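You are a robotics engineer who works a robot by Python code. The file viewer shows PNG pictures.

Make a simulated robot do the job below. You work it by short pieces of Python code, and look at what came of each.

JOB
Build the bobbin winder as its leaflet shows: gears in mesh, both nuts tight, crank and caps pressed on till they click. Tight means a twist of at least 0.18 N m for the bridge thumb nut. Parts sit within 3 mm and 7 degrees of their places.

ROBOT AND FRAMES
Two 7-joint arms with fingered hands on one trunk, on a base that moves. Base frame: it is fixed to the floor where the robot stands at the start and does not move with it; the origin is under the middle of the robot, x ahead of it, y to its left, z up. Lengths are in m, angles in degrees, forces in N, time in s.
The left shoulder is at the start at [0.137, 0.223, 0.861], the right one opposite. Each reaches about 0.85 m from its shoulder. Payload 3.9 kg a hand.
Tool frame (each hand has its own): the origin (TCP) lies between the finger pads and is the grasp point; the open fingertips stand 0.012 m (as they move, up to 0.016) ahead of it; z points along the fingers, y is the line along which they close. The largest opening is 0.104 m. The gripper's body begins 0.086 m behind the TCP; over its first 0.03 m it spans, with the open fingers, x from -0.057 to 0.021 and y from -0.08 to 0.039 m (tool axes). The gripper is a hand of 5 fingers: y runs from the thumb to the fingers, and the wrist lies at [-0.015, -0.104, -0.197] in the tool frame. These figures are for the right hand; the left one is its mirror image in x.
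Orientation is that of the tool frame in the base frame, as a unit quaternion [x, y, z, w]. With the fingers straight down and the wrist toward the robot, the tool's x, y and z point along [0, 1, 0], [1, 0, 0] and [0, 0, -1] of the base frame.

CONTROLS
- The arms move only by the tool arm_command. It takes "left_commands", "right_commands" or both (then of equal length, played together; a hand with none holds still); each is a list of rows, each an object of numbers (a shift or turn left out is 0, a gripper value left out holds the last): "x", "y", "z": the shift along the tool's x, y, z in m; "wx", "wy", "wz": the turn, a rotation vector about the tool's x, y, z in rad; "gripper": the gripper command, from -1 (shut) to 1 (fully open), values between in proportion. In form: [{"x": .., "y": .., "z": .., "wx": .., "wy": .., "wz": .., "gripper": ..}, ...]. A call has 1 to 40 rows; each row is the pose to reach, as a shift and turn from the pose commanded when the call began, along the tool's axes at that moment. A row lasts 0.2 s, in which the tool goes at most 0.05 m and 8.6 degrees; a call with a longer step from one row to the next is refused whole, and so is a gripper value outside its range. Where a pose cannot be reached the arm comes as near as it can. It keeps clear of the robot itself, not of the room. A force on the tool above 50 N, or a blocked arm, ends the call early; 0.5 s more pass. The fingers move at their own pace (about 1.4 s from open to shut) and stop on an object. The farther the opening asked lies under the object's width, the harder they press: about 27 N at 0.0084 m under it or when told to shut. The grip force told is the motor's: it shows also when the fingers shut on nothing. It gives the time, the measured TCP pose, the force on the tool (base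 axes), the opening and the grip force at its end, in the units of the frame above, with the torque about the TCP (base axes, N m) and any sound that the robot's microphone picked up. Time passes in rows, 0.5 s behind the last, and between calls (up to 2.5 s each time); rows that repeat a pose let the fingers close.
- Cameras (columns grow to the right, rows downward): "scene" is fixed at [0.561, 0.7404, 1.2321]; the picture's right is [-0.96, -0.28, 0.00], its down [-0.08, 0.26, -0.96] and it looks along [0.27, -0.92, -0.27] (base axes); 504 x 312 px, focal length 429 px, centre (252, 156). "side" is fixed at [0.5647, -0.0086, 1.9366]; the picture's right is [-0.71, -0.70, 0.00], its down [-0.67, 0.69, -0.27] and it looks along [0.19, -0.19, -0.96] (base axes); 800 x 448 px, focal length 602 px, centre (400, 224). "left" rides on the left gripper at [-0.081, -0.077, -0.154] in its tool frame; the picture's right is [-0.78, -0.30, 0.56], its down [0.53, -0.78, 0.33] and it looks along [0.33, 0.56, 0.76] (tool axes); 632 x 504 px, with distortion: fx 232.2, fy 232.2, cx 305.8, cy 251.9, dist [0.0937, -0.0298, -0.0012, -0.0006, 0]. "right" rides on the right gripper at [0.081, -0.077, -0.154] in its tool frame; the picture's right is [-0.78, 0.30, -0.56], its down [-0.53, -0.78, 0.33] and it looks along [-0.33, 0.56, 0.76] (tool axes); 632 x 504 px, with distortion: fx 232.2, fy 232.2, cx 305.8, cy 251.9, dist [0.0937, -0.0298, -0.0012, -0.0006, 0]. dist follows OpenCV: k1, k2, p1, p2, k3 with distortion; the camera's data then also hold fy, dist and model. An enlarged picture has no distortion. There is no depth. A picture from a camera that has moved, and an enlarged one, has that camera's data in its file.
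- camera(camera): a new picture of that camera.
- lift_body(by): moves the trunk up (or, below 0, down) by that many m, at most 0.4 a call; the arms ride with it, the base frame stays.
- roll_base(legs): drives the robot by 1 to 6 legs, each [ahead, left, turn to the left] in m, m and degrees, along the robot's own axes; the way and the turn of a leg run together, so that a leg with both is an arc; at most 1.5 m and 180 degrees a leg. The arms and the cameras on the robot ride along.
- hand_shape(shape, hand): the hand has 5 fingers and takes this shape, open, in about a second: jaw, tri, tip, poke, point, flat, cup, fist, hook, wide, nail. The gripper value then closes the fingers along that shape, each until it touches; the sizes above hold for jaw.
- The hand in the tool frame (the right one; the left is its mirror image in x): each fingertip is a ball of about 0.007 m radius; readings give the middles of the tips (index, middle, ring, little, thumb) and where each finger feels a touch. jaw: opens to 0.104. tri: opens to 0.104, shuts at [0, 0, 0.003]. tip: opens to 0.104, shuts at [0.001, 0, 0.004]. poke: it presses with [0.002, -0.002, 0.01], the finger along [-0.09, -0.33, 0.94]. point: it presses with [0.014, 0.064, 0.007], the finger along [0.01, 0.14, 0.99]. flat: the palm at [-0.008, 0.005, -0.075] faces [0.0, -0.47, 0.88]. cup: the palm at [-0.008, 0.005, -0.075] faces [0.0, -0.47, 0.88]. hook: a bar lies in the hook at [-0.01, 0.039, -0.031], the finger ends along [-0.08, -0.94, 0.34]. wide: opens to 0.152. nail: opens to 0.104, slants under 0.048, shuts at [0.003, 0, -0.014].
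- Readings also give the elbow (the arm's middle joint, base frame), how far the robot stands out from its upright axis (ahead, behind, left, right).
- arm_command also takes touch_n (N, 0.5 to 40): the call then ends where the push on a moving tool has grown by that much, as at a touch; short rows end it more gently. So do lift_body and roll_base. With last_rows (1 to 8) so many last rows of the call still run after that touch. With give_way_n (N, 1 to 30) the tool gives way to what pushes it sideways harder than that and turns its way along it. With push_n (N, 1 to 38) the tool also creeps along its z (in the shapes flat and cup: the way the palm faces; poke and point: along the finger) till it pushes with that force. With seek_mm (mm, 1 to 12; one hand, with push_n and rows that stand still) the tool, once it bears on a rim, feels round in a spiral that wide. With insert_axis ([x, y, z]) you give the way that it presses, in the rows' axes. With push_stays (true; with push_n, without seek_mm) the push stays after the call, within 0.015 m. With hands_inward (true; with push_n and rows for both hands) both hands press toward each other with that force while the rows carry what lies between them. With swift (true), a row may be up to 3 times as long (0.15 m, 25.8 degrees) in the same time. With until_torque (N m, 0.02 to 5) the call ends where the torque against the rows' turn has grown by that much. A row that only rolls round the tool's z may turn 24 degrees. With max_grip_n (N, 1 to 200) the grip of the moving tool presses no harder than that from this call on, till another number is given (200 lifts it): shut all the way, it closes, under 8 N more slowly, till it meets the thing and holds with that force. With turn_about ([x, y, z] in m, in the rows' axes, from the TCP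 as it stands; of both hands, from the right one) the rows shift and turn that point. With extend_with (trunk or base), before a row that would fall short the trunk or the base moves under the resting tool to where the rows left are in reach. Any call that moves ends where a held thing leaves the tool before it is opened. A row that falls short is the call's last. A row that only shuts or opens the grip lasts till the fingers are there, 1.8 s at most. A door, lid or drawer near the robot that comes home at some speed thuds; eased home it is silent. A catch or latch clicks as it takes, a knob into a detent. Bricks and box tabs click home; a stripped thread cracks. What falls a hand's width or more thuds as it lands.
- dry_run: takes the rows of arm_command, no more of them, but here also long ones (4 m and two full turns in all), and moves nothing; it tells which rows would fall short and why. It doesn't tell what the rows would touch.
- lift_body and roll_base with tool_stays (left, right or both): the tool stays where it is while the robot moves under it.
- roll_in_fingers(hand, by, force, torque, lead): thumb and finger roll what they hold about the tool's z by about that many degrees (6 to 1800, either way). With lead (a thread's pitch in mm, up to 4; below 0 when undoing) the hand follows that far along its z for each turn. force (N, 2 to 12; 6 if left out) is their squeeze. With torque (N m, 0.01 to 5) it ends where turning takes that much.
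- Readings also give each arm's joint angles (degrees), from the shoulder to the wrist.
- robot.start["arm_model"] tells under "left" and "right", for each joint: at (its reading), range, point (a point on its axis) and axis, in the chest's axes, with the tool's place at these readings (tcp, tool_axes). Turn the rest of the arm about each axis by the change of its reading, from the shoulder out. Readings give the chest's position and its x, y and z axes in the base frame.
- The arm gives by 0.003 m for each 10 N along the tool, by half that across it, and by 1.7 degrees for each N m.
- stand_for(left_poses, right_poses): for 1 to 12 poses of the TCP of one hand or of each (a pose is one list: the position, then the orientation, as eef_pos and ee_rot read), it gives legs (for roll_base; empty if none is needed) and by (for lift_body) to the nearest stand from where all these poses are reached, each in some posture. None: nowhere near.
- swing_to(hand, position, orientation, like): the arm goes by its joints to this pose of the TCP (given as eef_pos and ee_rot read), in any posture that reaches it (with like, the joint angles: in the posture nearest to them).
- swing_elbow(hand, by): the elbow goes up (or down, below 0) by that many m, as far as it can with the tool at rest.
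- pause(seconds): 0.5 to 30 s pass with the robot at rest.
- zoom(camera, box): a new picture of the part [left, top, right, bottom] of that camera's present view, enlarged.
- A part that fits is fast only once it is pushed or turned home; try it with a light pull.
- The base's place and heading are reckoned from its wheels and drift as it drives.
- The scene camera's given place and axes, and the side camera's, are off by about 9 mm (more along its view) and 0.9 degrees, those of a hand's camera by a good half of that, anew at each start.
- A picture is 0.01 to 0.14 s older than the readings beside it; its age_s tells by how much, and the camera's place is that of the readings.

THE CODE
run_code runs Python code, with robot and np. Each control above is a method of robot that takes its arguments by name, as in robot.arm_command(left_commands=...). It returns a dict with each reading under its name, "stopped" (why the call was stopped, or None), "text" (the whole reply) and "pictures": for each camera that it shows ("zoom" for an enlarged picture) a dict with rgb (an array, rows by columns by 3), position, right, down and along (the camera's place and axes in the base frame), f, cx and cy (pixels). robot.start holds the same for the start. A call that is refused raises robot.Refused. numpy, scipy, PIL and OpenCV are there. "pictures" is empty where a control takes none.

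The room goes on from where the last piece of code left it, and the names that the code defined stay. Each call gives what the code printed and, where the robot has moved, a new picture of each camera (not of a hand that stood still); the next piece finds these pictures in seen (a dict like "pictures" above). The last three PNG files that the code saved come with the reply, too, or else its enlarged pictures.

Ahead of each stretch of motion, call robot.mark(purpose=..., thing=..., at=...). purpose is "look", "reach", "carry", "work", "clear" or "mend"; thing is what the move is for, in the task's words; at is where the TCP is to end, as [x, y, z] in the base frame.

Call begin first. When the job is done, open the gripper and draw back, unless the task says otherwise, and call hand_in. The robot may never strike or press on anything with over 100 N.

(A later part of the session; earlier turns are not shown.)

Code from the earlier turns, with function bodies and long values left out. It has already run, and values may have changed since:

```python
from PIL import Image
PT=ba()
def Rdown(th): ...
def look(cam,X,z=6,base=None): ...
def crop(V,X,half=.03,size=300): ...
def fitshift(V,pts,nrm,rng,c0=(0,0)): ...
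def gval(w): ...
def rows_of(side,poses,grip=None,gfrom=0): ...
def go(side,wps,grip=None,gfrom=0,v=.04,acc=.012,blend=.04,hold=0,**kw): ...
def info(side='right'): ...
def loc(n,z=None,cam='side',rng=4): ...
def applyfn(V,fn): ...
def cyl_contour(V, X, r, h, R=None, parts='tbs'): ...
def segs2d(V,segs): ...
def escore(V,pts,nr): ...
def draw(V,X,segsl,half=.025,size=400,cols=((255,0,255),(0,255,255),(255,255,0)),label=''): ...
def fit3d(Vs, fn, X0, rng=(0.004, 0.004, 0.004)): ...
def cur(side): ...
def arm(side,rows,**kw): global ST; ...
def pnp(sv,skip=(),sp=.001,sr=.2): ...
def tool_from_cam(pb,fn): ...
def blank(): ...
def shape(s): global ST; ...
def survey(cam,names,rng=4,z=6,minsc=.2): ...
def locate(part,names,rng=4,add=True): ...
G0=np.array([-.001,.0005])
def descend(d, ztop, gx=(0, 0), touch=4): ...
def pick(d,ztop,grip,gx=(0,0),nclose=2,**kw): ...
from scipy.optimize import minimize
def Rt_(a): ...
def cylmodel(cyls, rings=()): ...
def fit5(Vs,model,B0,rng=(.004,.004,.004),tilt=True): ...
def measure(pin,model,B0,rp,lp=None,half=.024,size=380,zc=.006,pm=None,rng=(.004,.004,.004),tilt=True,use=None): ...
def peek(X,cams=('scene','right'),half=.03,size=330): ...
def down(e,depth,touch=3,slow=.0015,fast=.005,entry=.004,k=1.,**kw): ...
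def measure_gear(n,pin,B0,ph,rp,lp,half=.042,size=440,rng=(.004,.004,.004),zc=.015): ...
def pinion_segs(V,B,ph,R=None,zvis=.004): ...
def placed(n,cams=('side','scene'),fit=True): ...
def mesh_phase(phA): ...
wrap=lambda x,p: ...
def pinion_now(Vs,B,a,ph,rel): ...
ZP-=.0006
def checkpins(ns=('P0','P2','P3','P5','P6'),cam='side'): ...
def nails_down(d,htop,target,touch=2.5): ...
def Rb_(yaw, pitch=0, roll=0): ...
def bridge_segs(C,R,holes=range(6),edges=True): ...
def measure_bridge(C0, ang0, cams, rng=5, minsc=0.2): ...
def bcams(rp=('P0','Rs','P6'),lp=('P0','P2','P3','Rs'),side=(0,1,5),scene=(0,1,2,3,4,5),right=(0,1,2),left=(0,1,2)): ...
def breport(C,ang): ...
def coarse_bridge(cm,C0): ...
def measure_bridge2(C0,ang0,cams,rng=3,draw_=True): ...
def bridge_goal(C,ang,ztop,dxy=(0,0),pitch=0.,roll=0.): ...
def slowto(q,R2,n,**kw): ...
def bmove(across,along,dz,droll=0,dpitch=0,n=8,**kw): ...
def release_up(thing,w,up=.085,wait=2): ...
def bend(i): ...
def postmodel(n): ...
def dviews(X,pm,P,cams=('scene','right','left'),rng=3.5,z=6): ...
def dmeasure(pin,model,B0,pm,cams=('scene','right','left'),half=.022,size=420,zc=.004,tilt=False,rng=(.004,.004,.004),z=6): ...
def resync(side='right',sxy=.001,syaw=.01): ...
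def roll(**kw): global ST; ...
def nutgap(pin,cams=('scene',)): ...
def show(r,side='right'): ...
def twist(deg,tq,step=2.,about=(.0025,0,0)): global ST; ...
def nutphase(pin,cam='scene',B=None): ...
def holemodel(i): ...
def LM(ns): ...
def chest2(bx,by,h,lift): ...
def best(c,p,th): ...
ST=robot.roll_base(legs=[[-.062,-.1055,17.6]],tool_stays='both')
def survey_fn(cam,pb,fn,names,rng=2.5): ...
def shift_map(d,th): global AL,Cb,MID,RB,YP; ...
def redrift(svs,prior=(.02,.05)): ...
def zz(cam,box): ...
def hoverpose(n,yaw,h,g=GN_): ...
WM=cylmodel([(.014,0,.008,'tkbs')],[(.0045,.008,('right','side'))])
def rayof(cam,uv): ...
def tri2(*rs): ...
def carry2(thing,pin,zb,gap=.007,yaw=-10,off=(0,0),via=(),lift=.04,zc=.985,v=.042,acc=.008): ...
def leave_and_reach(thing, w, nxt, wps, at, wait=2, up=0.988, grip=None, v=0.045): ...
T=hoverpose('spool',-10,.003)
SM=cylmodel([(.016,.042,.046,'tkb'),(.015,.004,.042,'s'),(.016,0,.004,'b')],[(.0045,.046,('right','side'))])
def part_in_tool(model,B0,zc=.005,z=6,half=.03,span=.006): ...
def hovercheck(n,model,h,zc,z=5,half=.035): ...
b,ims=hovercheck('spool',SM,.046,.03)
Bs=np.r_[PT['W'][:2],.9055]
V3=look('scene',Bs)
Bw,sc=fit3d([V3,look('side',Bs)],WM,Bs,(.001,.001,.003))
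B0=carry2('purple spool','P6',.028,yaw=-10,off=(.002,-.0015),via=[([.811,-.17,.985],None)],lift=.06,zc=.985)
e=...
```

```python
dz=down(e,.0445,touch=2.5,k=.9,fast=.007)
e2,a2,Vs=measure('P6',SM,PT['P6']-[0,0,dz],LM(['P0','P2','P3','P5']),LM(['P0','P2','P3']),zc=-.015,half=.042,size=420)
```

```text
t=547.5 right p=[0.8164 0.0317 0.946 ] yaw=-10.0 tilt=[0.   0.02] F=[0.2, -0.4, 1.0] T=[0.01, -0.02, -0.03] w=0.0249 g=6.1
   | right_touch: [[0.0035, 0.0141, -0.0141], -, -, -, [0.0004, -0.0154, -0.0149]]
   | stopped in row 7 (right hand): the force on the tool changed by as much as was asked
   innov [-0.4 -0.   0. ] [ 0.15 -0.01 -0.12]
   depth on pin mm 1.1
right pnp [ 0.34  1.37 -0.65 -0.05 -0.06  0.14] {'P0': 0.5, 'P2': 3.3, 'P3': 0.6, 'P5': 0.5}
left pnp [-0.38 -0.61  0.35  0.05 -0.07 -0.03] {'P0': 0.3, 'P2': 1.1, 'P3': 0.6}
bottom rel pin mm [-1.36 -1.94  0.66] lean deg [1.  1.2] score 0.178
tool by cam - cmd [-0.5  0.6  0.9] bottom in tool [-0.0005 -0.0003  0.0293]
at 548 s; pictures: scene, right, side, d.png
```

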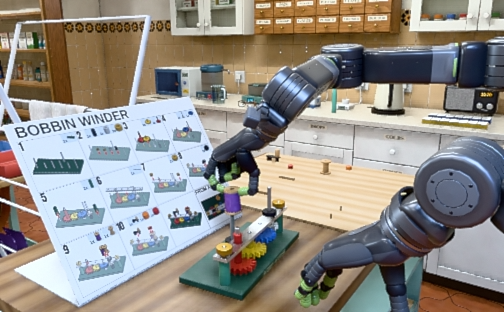

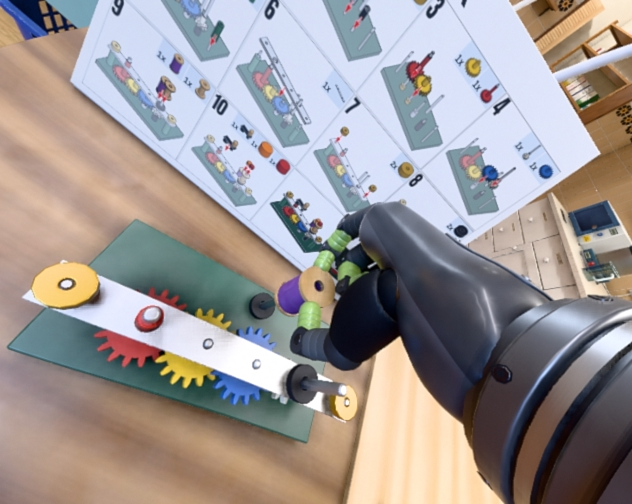

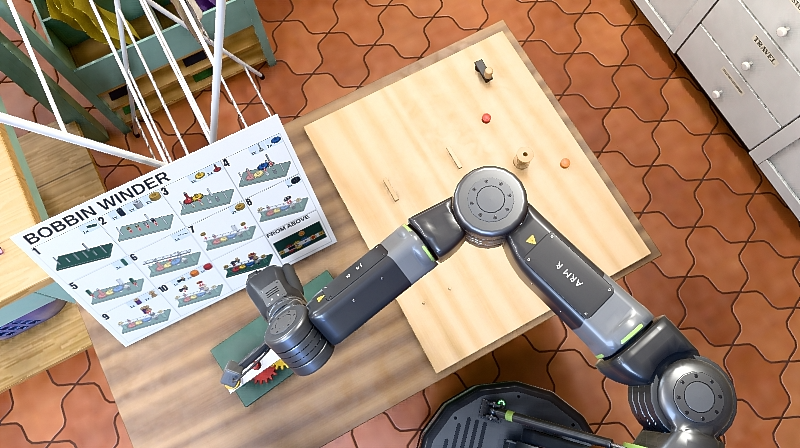

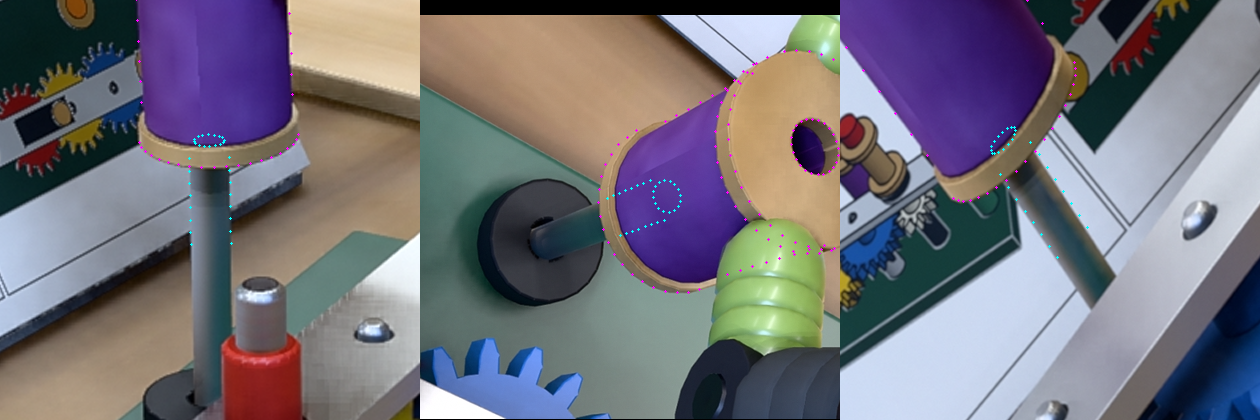

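```python
pm6=lambda V,Y: cyl_contour(V,Y-[0,0,.008],.004,.03,parts='s')
e3,a3,Vs=dmeasure('P6',SM,PT['P6']+e2,pm6,cams=('scene','left'),half=.04,size=600,zc=.018,tilt=True,rng=(.002,.002,.002))
e4,a4,_=measure('P6',SM,PT['P6']+e2,LM(['P0','P3','P5']),LM(['P0','P2','P3']),zc=.02,half=.036,size=520,rng=(.002,.002,.002))
```

```text
scene shift [-0.1  -0.47] 0.29; left shift [-0.95 -1.14] 0.36; 
bottom rel pin mm [-1.34 -2.26 -0.31] lean deg [1.3 1.5] score 0.207
right pnp [ 0.28  1.2  -0.57 -0.1  -0.07  0.11] {'P0': 0.1, 'P3': 0.6, 'P5': 0.3}
left pnp [-0.39 -0.61  0.37  0.05 -0.07 -0.03] {'P0': 0.3, 'P2': 0.9, 'P3': 0.5}
bottom rel pin mm [-1.46 -1.93  0.56] lean deg [1.3 1.2] score 0.232
tool by cam - cmd [-0.5  0.6  0.8] bottom in tool [-0.0005 -0.0004  0.0293]
at 548 s; pictures: d.png
```

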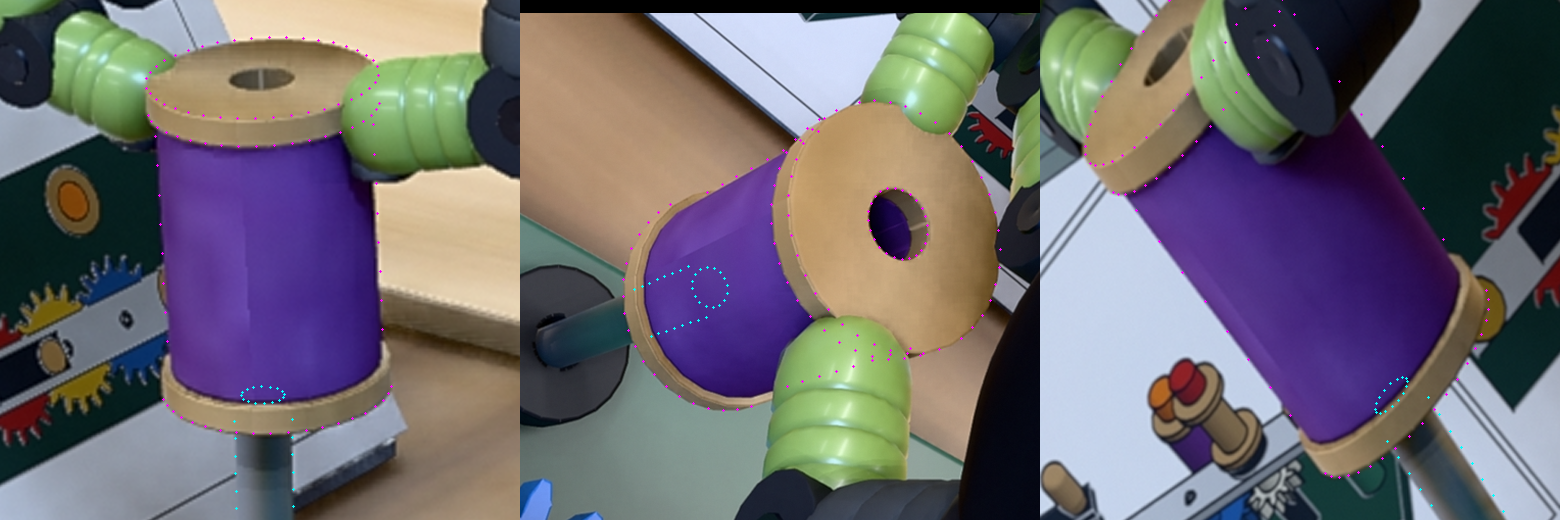

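```python
resync()
p,R=cur('right'); robot.mark(purpose='mend',thing='purple spool',at=[float(v) for v in p+[.001,.0015,.002]])
arm('right',rows_of('right',[(p+[0,0,.003],R),(p+[.0010,.0015,.004],R),(p+[.0010,.0015,.0025],R)]))
e,a,_=measure('P6',SM,PT['P6']+[0,0,.002],LM(['P0','P3','P5']),LM(['P0','P2','P3']),zc=.02,half=.036,size=520,rng=(.003,.003,.003))
e3,a3,Vs=dmeasure('P6',SM,PT['P6']+e,pm6,cams=('scene','left'),half=.04,size=600,zc=.018,tilt=True,rng=(.002,.002,.002))
```

```text
t=548.5 right p=[0.8169 0.0328 0.9488] yaw=-10.1 tilt=[0.   0.03] F=[0.6, -0.1, -0.5] T=[0.0, 0.02, 0.01] w=0.0248 g=5.7
   | right_touch: [[0.0033, 0.0143, -0.0136], -, -, -, [0.0007, -0.0154, -0.0154]]
   innov [-0.8 -1.1  0.7] [ 0.14 -0.01 -0.03]
right pnp [-0.12  0.24 -0.99 -0.03 -0.18  0.15] {'P0': 0.2, 'P3': 0.7, 'P5': 0.4}
left pnp [-0.33 -0.39  0.07  0.04 -0.07  0.  ] {'P0': 0.2, 'P2': 0.9, 'P3': 0.5}
bottom rel pin mm [-0.42 -0.12  2.88] lean deg [1.6 0.4] score 0.237
tool by cam - cmd [0.2 0.7 0.9] bottom in tool [-0.     -0.0008  0.0299]
scene shift [-0.1  -0.35] 0.28; left shift [-0.9  -1.18] 0.35; 
bottom rel pin mm [-0.45 -0.44  2.29] lean deg [2.  0.8] score 0.207
at 549 s; pictures: scene, right, side, d.png
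```

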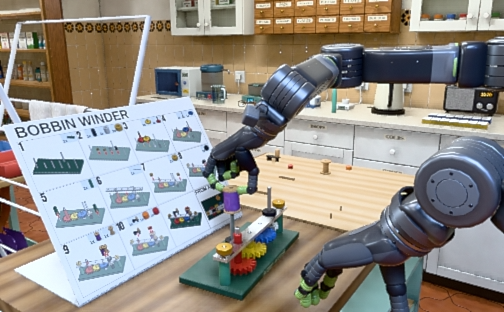

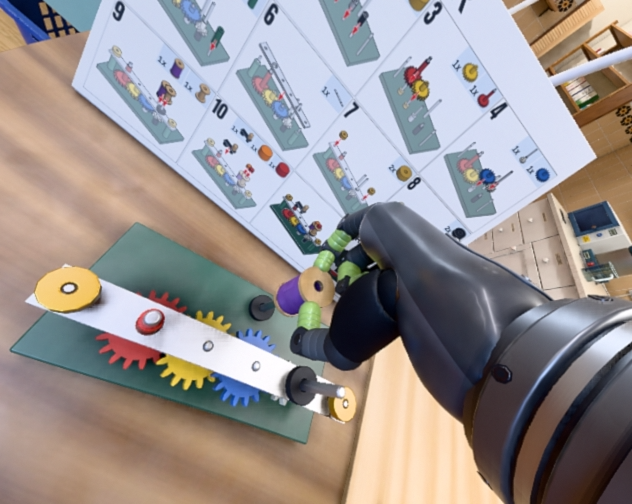

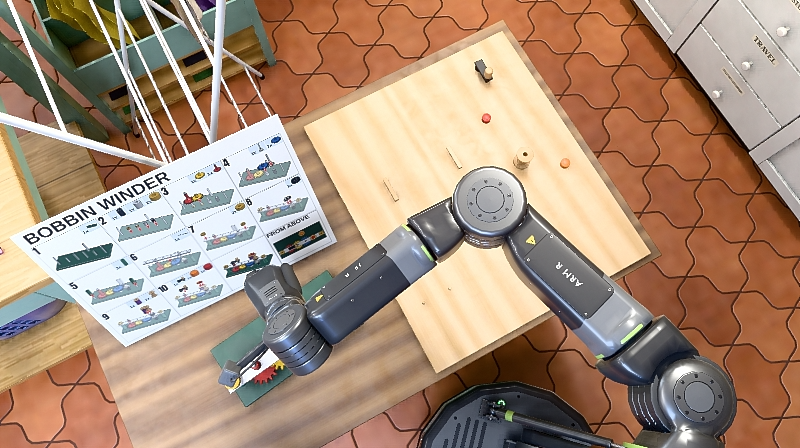

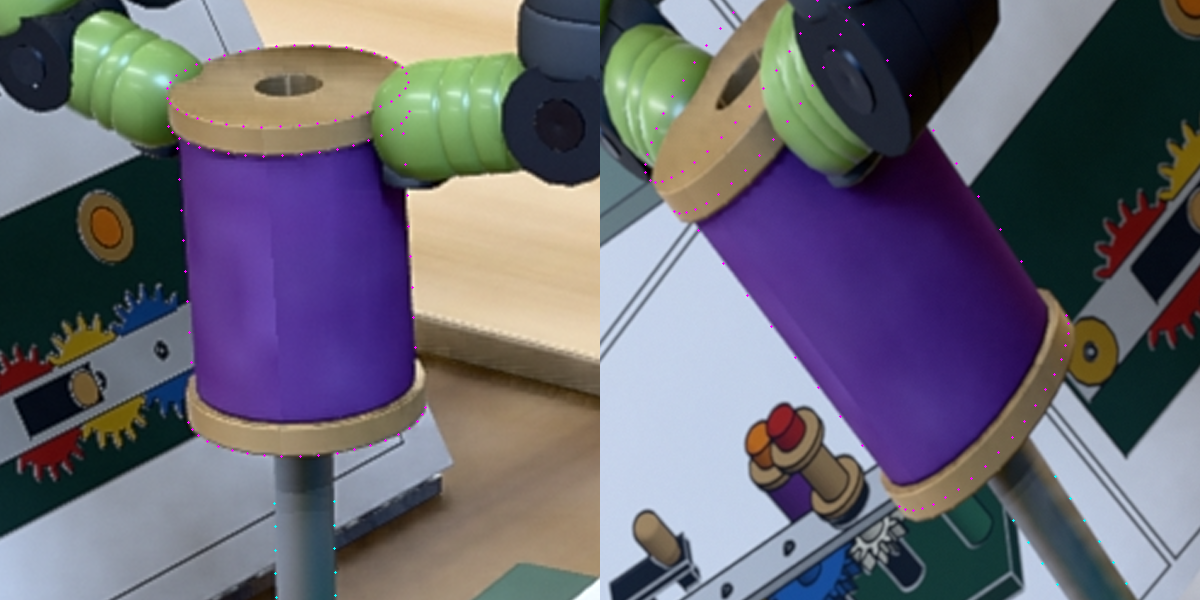

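```python
p,R=cur('right'); robot.mark(purpose='carry',thing='purple spool',at=[float(p[0]),float(p[1]),.9025])
H=p[2]-.9025; zs=[.001,.0022,.0035,.005,.007,.010,.015,.022,.029,.036,.042,H]
ps=[(p+np.r_[np.array([.0004,.0004])-np.array([.0010,.0004])*np.clip((z-.008)/.025,0,1),-z],R) for z in zs]
arm('right',rows_of('right',ps),touch_n=3); dz=p[2]-cur('right')[0][2]-e[2]; print(dz)
e2,a2,Vs=measure('P6',SM,PT['P6']-[0,0,dz],LM(['P0','P3','P5']),LM(['P0','P2','P3']),zc=.025-dz,half=.042,size=420)
```

```text
t=551.7 right p=[0.8162 0.0327 0.9023] yaw=-10.1 tilt=[0.   0.04] F=[0.3, -1.3, 0.0] T=[0.05, 0.0, -0.03] w=0.0246 g=5.4
   | right_touch: [[0.0025, 0.0136, -0.013], -, -, -, [0.0, -0.0157, -0.0151]]
   innov [-0.5 -0.4 -0.6] [ 0.13 -0.01 -0.01]
0.0436748864291866
right pnp [ 0.14  0.71 -1.01 -0.02 -0.03  0.11] {'P0': 0.3, 'P3': 1.0, 'P5': 0.8}
left pnp [-0.37 -0.39 -0.06  0.05 -0.06 -0.02] {'P0': 0.4, 'P2': 1.4, 'P3': 0.8}
bottom rel pin mm [ -0.48  -0.32 -44.06] lean deg [0.7 1.1] score 0.219
tool by cam - cmd [0.3 1.2 0.5] bottom in tool [-0.0004 -0.0001  0.03  ]
at 552 s; pictures: scene, right, side, d.png
```

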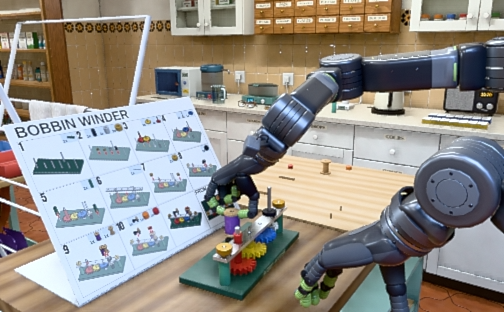

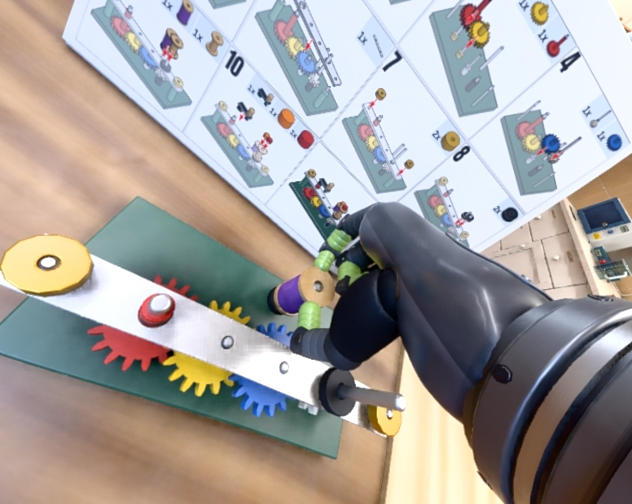

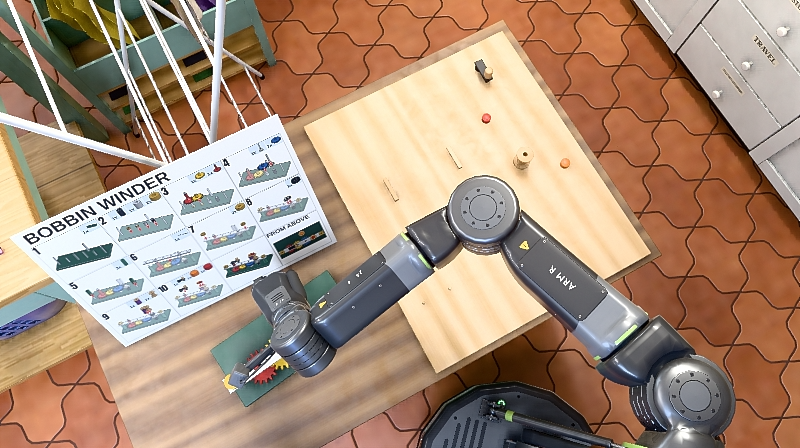

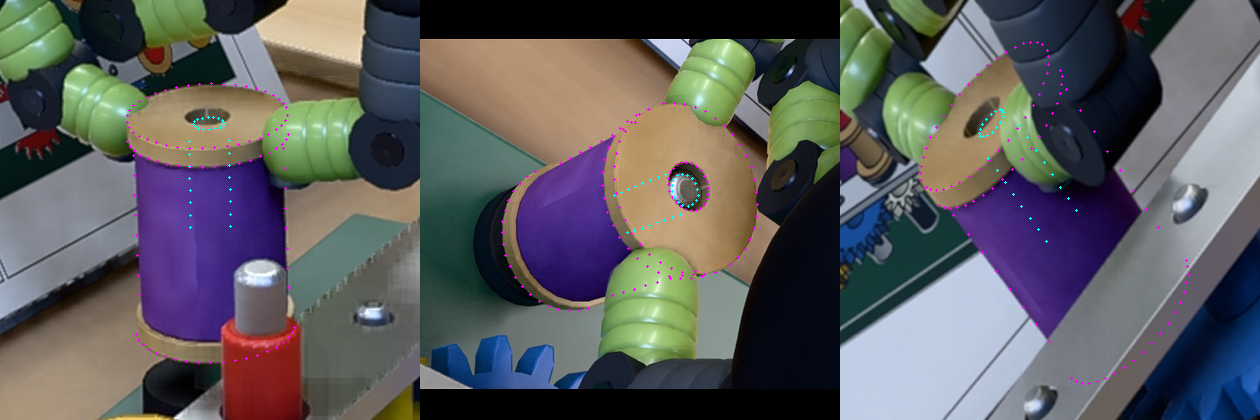

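```python
T=hoverpose('bob',-20,.003)
leave_and_reach('purple spool',.041,'empty bobbin',[([.79,-.11,.978],Rdown(-12)),(T+[.003,.015,.04],Rdown(-20)),(T,None)],T-[0,0,.02],up=.978,grip=.045)
d,pt,Rt,sv=locate('bob',['bob','rcap','ocap'])
BM=cylmodel([(.016,.034,.038,'tkb'),(.0095,.004,.026,'s'),(.016,0,.004,'tb')],[(.0045,.038,('right','side'))])
b,ims=hovercheck('bob',BM,.038,.022)
Bs=np.r_[PT['P6'][:2],ZP+.008]; V3=look('scene',Bs+[0,0,.025],5); Bw,sc=fit3d([V3,look('side',Bs+[0,0,.04])],SM,Bs,(.001,.001,.003)); print('spool bottom',Bw,Bw-Bs,sc)
Image.fromarray(np.hstack(ims+[draw(V3,Bs+[0,0,.025],[SM(V3,Bw)],half=.045,size=420)])).save('d.png')
```

```text
t=554.3 right p=[0.8161 0.0332 0.9779] yaw=-10.1 tilt=[0.01 0.04] F=[-0.4, 0.2, -0.7] T=[0.01, 0.0, 0.0] w=0.0421 g=0.0
   innov [-0.6  2.1 -0.5] [ 0.12 -0.01 -0.01]
t=558.7 right p=[ 0.709  -0.4895  0.8887] yaw=-20.0 tilt=[ 0.01 -0.03] F=[-0.3, 0.7, 0.0] T=[-0.01, 0.02, 0.01] w=0.0454 g=0.1
   innov [0.6 0.9 1.4] [ 0.04 -0.25  0.21]
tips [[0.0008, 0.03, -0.0138], [-0.008, -0.0033, -0.0468], [-0.0257, -0.0073, -0.0562], [-0.0356, -0.0076, -0.0615], [0.0013, -0.0302, -0.0152]] 
q [89.5, 119.4, -108.0, 115.8, 47.1, -49.5, 64.0] elbow [0.3379, -0.5735, 1.1859] chest [0.1829, -0.0732, 1.1868]
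pnp [ 0.49  0.29 -0.93  0.07  0.1   0.02] {'bob': 0.4, 'rcap': 0.4}
tool by cam [ 0.71   -0.4882  0.8903] [ 0.35 -0.15] minus cmd mm [1.  1.3 1.6] | part in tool [ 0.0019 -0.0002  0.0051]
bottom in tool [ 0.002  -0.0003  0.0429] depth step 1 score 0.224
spool bottom [0.8174 0.0343 0.8612] [0.0005 0.0004 0.0002] 0.3072907280404093
at 559 s; pictures: scene, right, side, d.png
```

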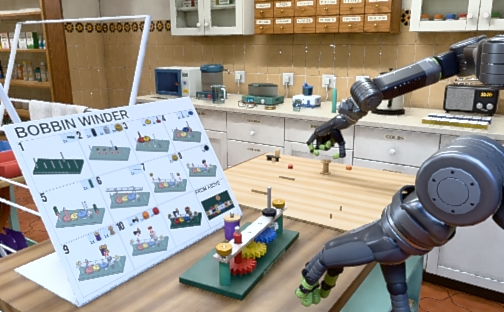

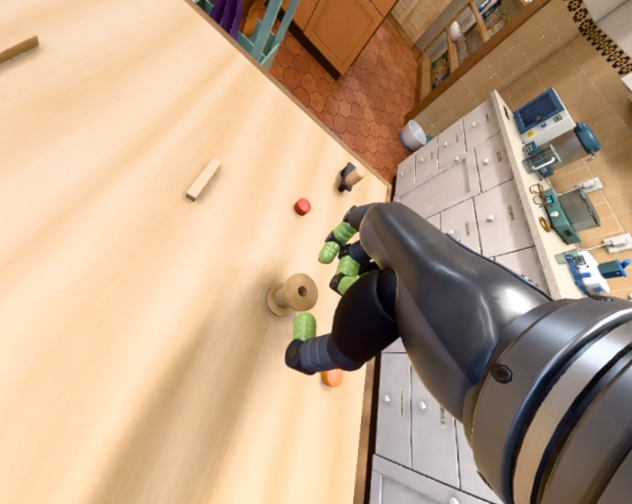

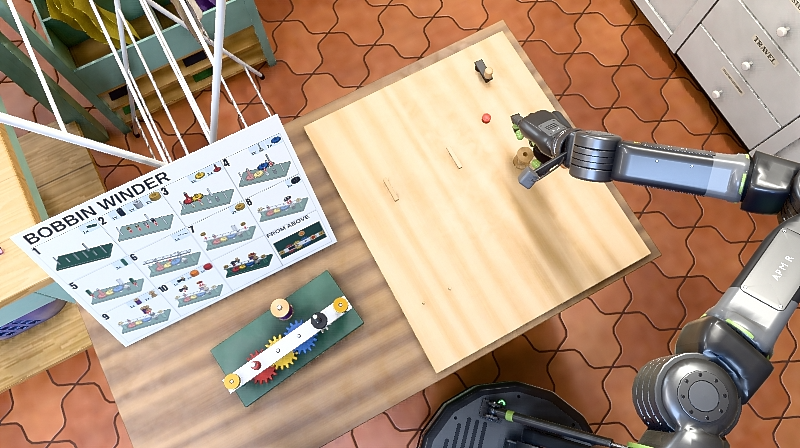

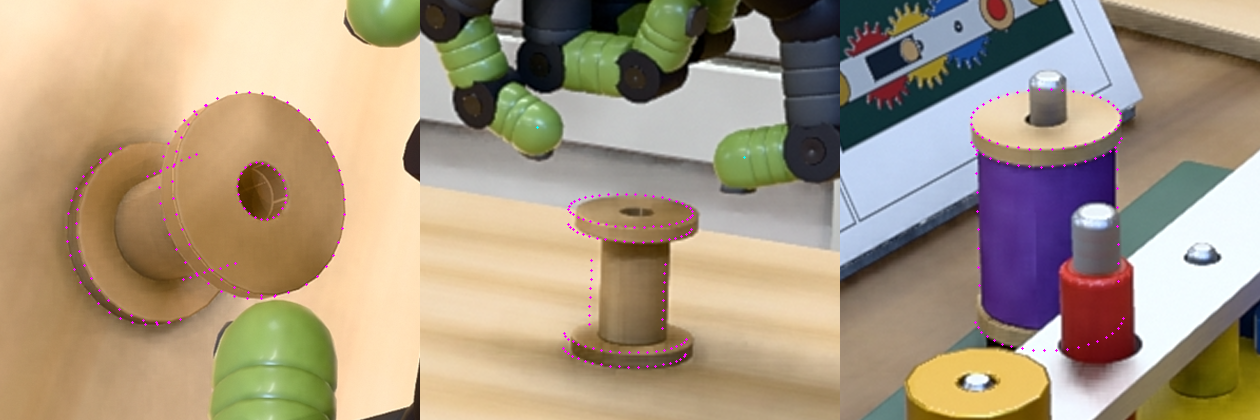

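```python
BM=cylmodel([(.016,.034,.038,'tkb'),(.009,.004,.026,'s'),(.016,0,.004,'tb')],[(.0045,.038,('right','side'))])
pick(np.array([.002,-.0003,.005]),-.0182,6,gx=(.003,-.0008),nclose=3)
peek(PT['bob']-[0,0,.012],('scene','right'),half=.045,size=420)
```

```text
t=561.8 right p=[ 0.7096 -0.4898  0.8654] yaw=-19.9 tilt=[ 0.03 -0.02] F=[0.5, 0.3, -0.7] T=[0.02, 0.01, 0.01] w=0.0063 g=0.0
   | right_mean force: [0.16, 0.02, -0.14]
   innov [ 1.2 -1.3 -0.3] [ 0.06 -0.24  0.17]
tips [[0.0037, 0.0063, -0.0133], [-0.008, -0.0033, -0.0468], [-0.0257, -0.0073, -0.0562], [-0.0356, -0.0076, -0.0615], [0.0029, -0.0139, -0.0152]]
at 562 s; pictures: scene, right, side, d.png
```

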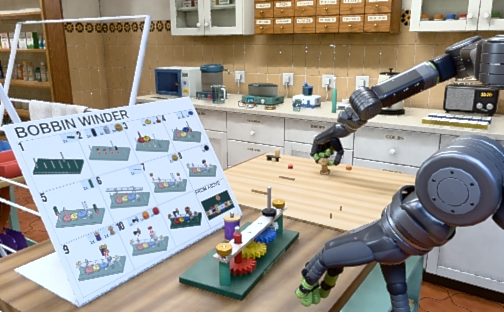

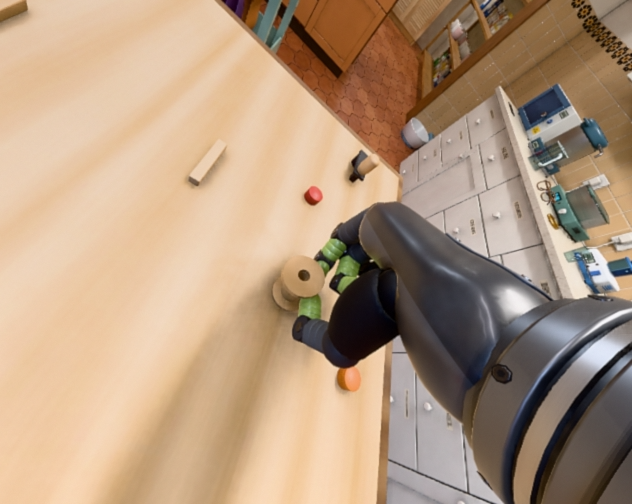

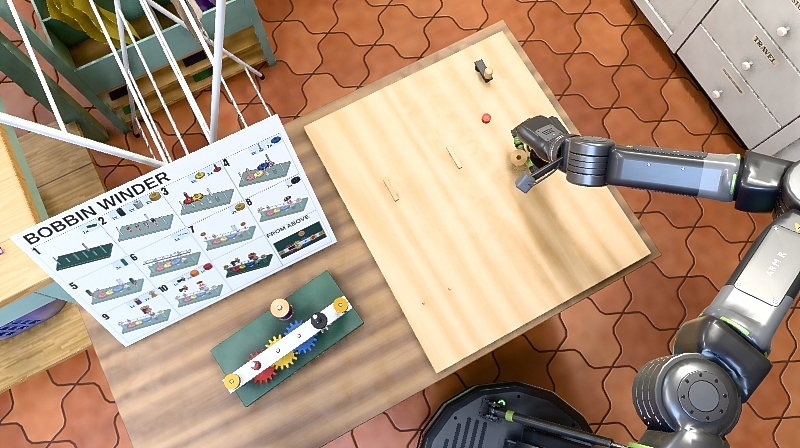

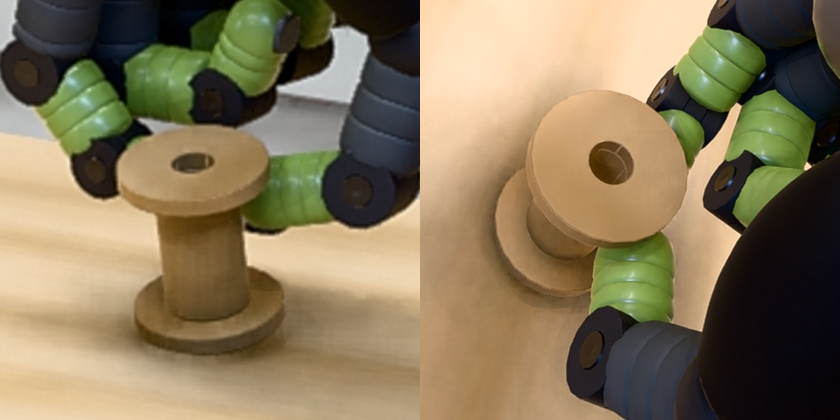

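```python
X=PT['bob']-[0,0,.015]
Vs=[look('scene',X),look('right',X,5),look('side',X)]
Image.fromarray(np.hstack([crop(V,X,.045,520)[0] for V in Vs])).save('d.png')
r=robot.camera(camera='right'); print(r['text'][:1500])
```

```text
taken
at 562 s; pictures: d.png
```

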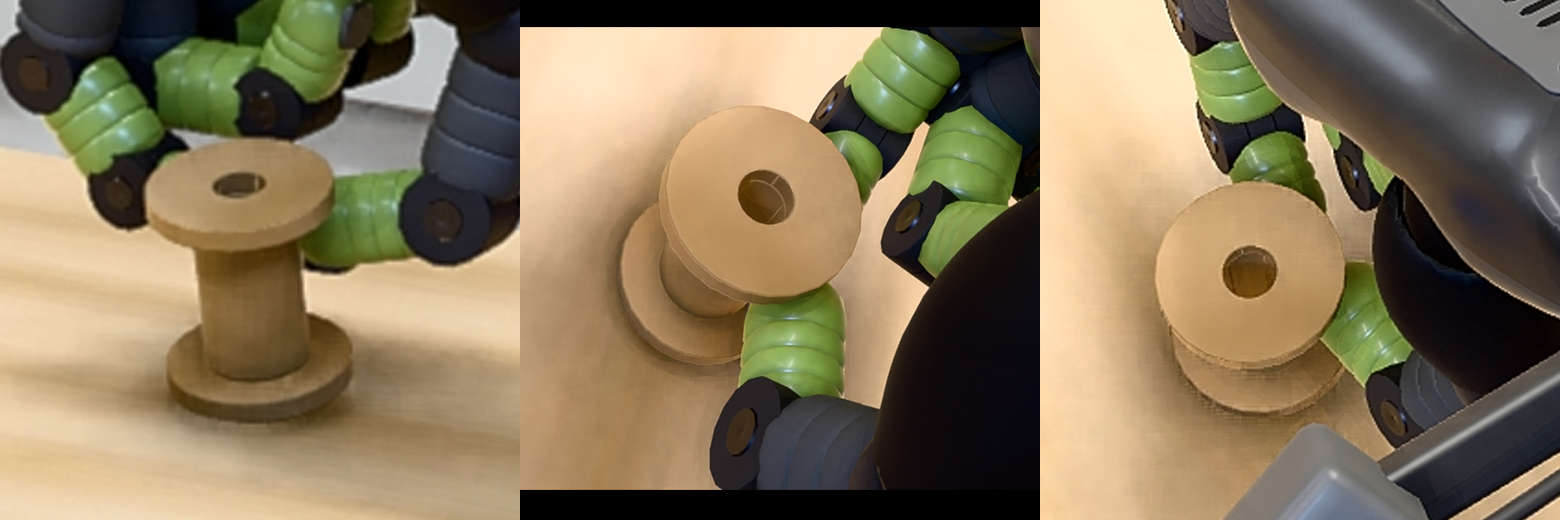

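```python
def fitfree(Vs,model,B0,a0,n=3):
    def cost(x): return -sum(escore(V,*segs2d(V,model(V,B0+x[:3]*1e-3,np.array(a0)+x[3:]*.02))) for V in Vs)/len(Vs)
    best=None; rs=np.random.RandomState(0)
    for k in range(n):
        x0=np.zeros(5) if best is None else best.x+rs.randn(5)*.7
        s=minimize(cost,x0,method='Nelder-Mead',options=dict(initial_simplex=x0+np.vstack([np.zeros(5),np.eye(5)*1.2]),maxfev=500,xatol=.03,fatol=1e-5))
        if best is None or s.fun<best.fun: best=s
    return B0+best.x[:3]*1e-3,np.array(a0)+best.x[3:]*.02,-best.fun
sv=survey('right',['rcap','ocap']); fn=pnp(sv); Vs[1]=look('right',X,5,sv[0]); applyfn(Vs[1],fn); pt,Rt=tool_from_cam(sv[0],fn)
def unc(V,X,half,size,uv): 
    im,M=crop(V,X,half,size); q=np.linalg.solve(M[:,:2],np.array(uv,float)-M[:,2]); return V.o,V.ray(*q)/np.linalg.norm(V.ray(*q))
top=tri2(unc(Vs[0],X,.045,520,(239,185)),unc(Vs[2],X,.045,520,(1250-1040,271)))
print('top',top,top-PT['bob'])
best=None
for ax in (0,.1,.2):
  for ay in (.1,.2,.3):
    a0=np.array([ax,ay]); B0=top-Rt_(a0)[:,2]*.038; B,a,sc=fitfree([Vs[0],Vs[2],Vs[1]],BM,B0,a0,1)
    if best is None or sc>best[2]: best=(B,a,sc)
B,a,sc=fitfree(Vs,BM,best[0],best[1],4); print('bottom',B,B-PT['bob']+[0,0,.038],np.degrees(a),sc,'in tool',Rt.T@(B-pt),'top in tool',Rt.T@(B+Rt_(a)[:,2]*.038-pt),'tool-cmd',pt-cur('right')[0])
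Image.fromarray(np.hstack([draw(V,X,[BM(V,B,a)],.045,520) for V in Vs])).save('d.png')
```

```text
pnp [ 0.06 -0.34 -0.08  0.06  0.01  0.  ] {'rcap': 0.1}
top [ 0.7129 -0.471   0.8877] [0.0023 0.0154 0.0025]
bottom [ 0.709  -0.4807  0.8514] [-0.0016  0.0056  0.0041] [ 6.1826 14.9635] 0.21672386119585121 in tool [ 0.0076 -0.0046  0.0149] top in tool [ 0.0183 -0.0039 -0.0216] tool-cmd [0.0011 0.0004 0.0009]
at 562 s; pictures: d.png
```

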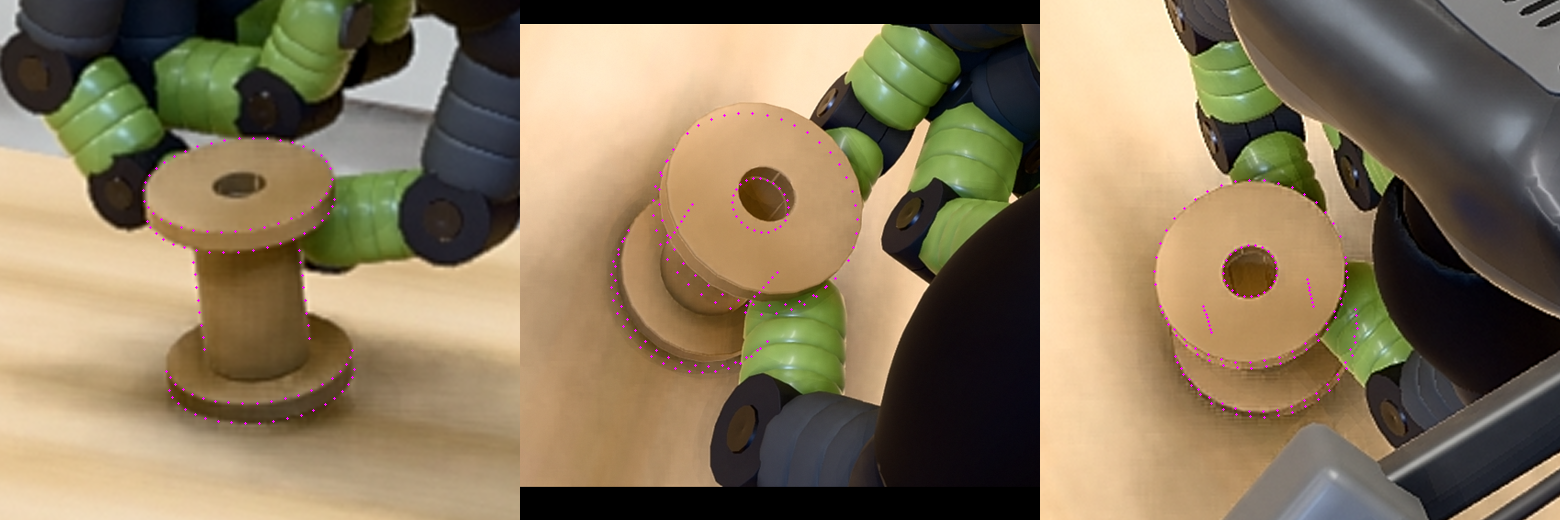

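```python
p,R=cur('right'); robot.mark(purpose='mend',thing='empty bobbin',at=[float(p[0]),float(p[1]),float(p[2])])
arm('right',[dict(y=-.003*min(1,(i+1)/5),gripper=gval(w)) for i,w in enumerate((.010,.016,.022,.029,.037,.047,.047))]); info()
X=np.array([.709,-.481,.87]); Vs=[look('scene',X),look('right',X,5),look('side',X)]
B,a,sc=fit5([Vs[0],Vs[2]],BM,np.array([.709,-.481,.8472]),(.008,.008,.001)); print(B,np.degrees(a),sc)
Image.fromarray(np.hstack([draw(V,X,[BM(V,B,a)],.045,480) for V in Vs])).save('d.png')
```

```text
t=564.9 right p=[ 0.7068 -0.4888  0.8652] yaw=-19.9 tilt=[ 0.04 -0.01] F=[0.4, 1.3, -0.8] T=[0.0, -0.01, 0.01] w=0.0468 g=0.0
   | right_mean force: [-0.24, 0.03, 0.2]
   innov [ 0.3  0.2 -0.9] [ 0.06 -0.23  0.11]
tips [[0.0007, 0.0302, -0.0138], [-0.008, -0.0033, -0.0468], [-0.0257, -0.0073, -0.0562], [-0.0356, -0.0076, -0.0615], [0.0006, -0.0312, -0.0147]] 
q [89.8, 118.1, -112.8, 114.5, 42.7, -46.6, 68.1] elbow [0.3475, -0.5746, 1.1836] chest [0.1829, -0.0731, 1.1868]
[ 0.7068 -0.4768  0.8472] [-0.0355 -0.1721] 0.24129578282527891
at 565 s; pictures: scene, right, side, d.png
```

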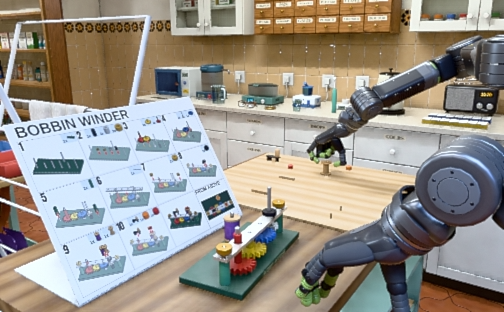

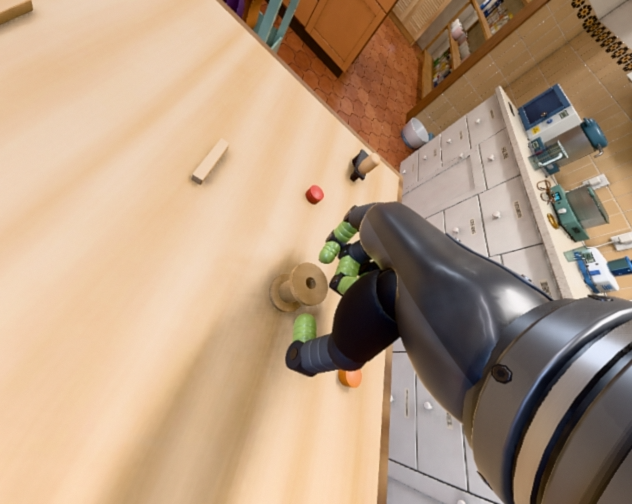

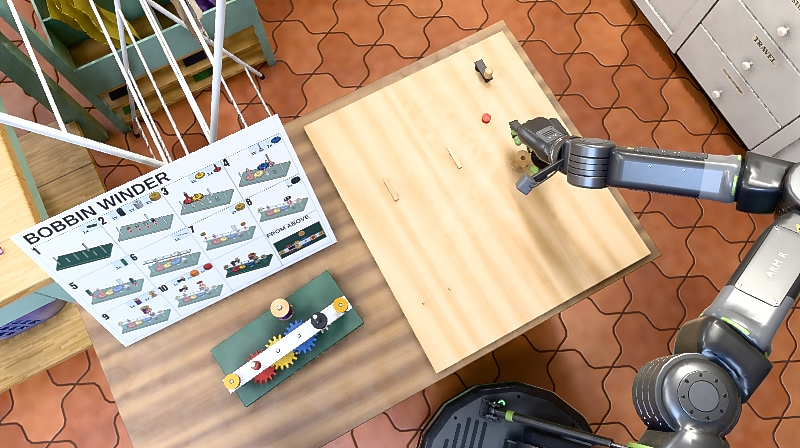

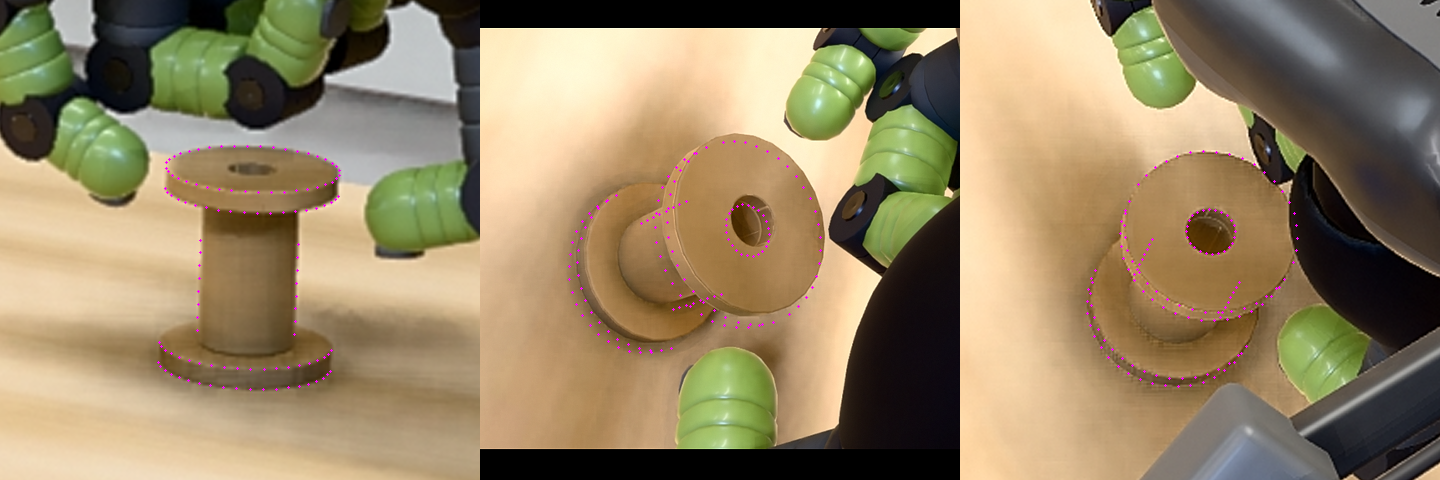

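```python
PT['bob']=np.array([.7075,-.477,.8852]); PT['bob']=loc('bob')[0]; print(PT['bob'])
T=hoverpose('bob',-20,.024,G0); p,R=cur('right')
robot.mark(purpose='mend',thing='empty bobbin',at=[float(v) for v in T])
go('right',[(p+[0,0,.028],None),(T,None)],v=.02,blend=.012)
shape('tri'); info()
d,pt,Rt,sv=locate('bob',['bob','rcap','ocap'])
b,ims=hovercheck('bob',BM,.038,.022); Image.fromarray(np.hstack(ims)).save('d.png')
```

```text
[ 0.7069 -0.4769  0.8852]
t=566.4 right p=[ 0.7047 -0.4772  0.9092] yaw=-19.9 tilt=[ 0.06 -0.01] F=[0.2, 0.0, 0.1] T=[0.02, -0.02, -0.03] w=0.0468 g=0.0
   innov [-1.4 -1.8 -0.1] [ 0.05 -0.21  0.1 ]
shape tri None
tips [[0.0079, 0.0566, 0.0035], [-0.0095, 0.0546, 0.0037], [-0.0257, -0.0073, -0.0562], [-0.0356, -0.0076, -0.0615], [0.0016, -0.0585, 0.0017]] 
q [89.7, 120.3, -105.0, 118.9, 48.4, -53.4, 63.6] elbow [0.3342, -0.5758, 1.188] chest [0.1815, -0.0724, 1.1887]
pnp [-1.12  1.26 -1.03  0.28  0.13  0.08] {'bob': 6.6, 'rcap': 1.5, 'ocap': 0.8}
tool by cam [ 0.7042 -0.476   0.9105] [ 0.37 -0.12] minus cmd mm [-0.5  1.2  1.3] | part in tool [0.     0.0027 0.0253]
bottom in tool [-0.0001  0.004   0.0631] depth step 0 score 0.223
at 567 s; pictures: scene, right, side, d.png
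```

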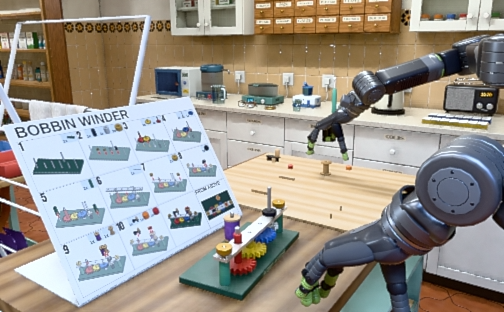

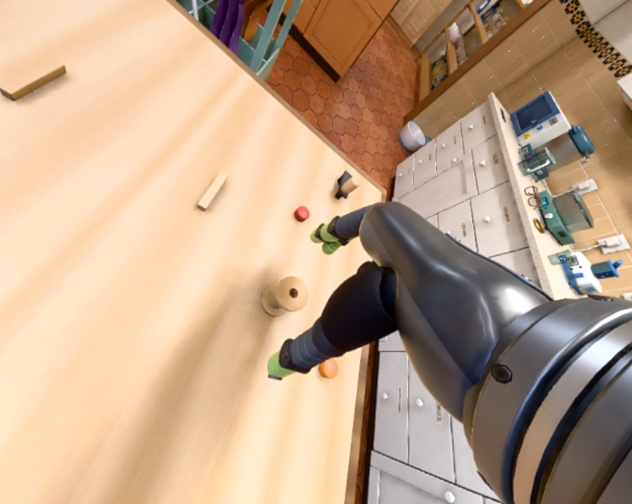

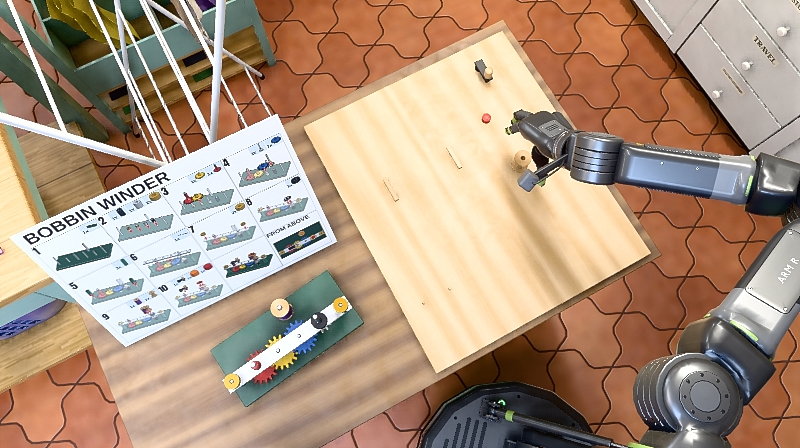

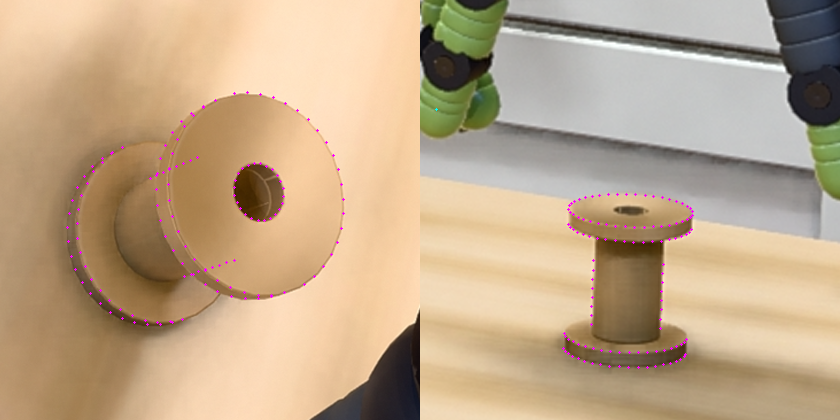

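```python
robot.mark(purpose='reach',thing='empty bobbin',at=[.708,-.477,.868])
rows=descend(np.array([0,.004,.0251]),-.017)
for r in rows: r['gripper']=gval(.05)
rows+=[dict(rows[-1],gripper=-1)]*4
arm('right',rows,max_grip_n=6); info()
peek(PT['bob']-[0,0,.012],('scene','right'),half=.045,size=420)
```

```text
t=572.1 right p=[ 0.7087 -0.4775  0.8672] yaw=-19.9 tilt=[ 0.07 -0.01] F=[0.1, 0.0, 0.5] T=[-0.02, 0.02, 0.01] w=0.0083 g=5.4
   | right_mean force: [0.27, 0.0, -0.04]
   | right_touch: [[0.0062, 0.0024, 0.004], [-0.0069, 0.0069, 0.0034], -, -, [-0.0014, -0.0087, 0.0018]]
   innov [ 1.7 -0.3  0.5] [ 0.05 -0.2   0.11]
tips [[0.0101, 0.007, 0.0041], [-0.0096, 0.0118, 0.0032], [-0.025, -0.0068, -0.0629], [-0.0362, -0.007, -0.0679], [-0.0002, -0.0148, 0.0027]] 
q [89.9, 116.8, -113.1, 115.3, 41.6, -47.8, 70.3] elbow [0.3515, -0.574, 1.1862] chest [0.1816, -0.0724, 1.1887]
at 572 s; pictures: scene, right, side, d.png
```

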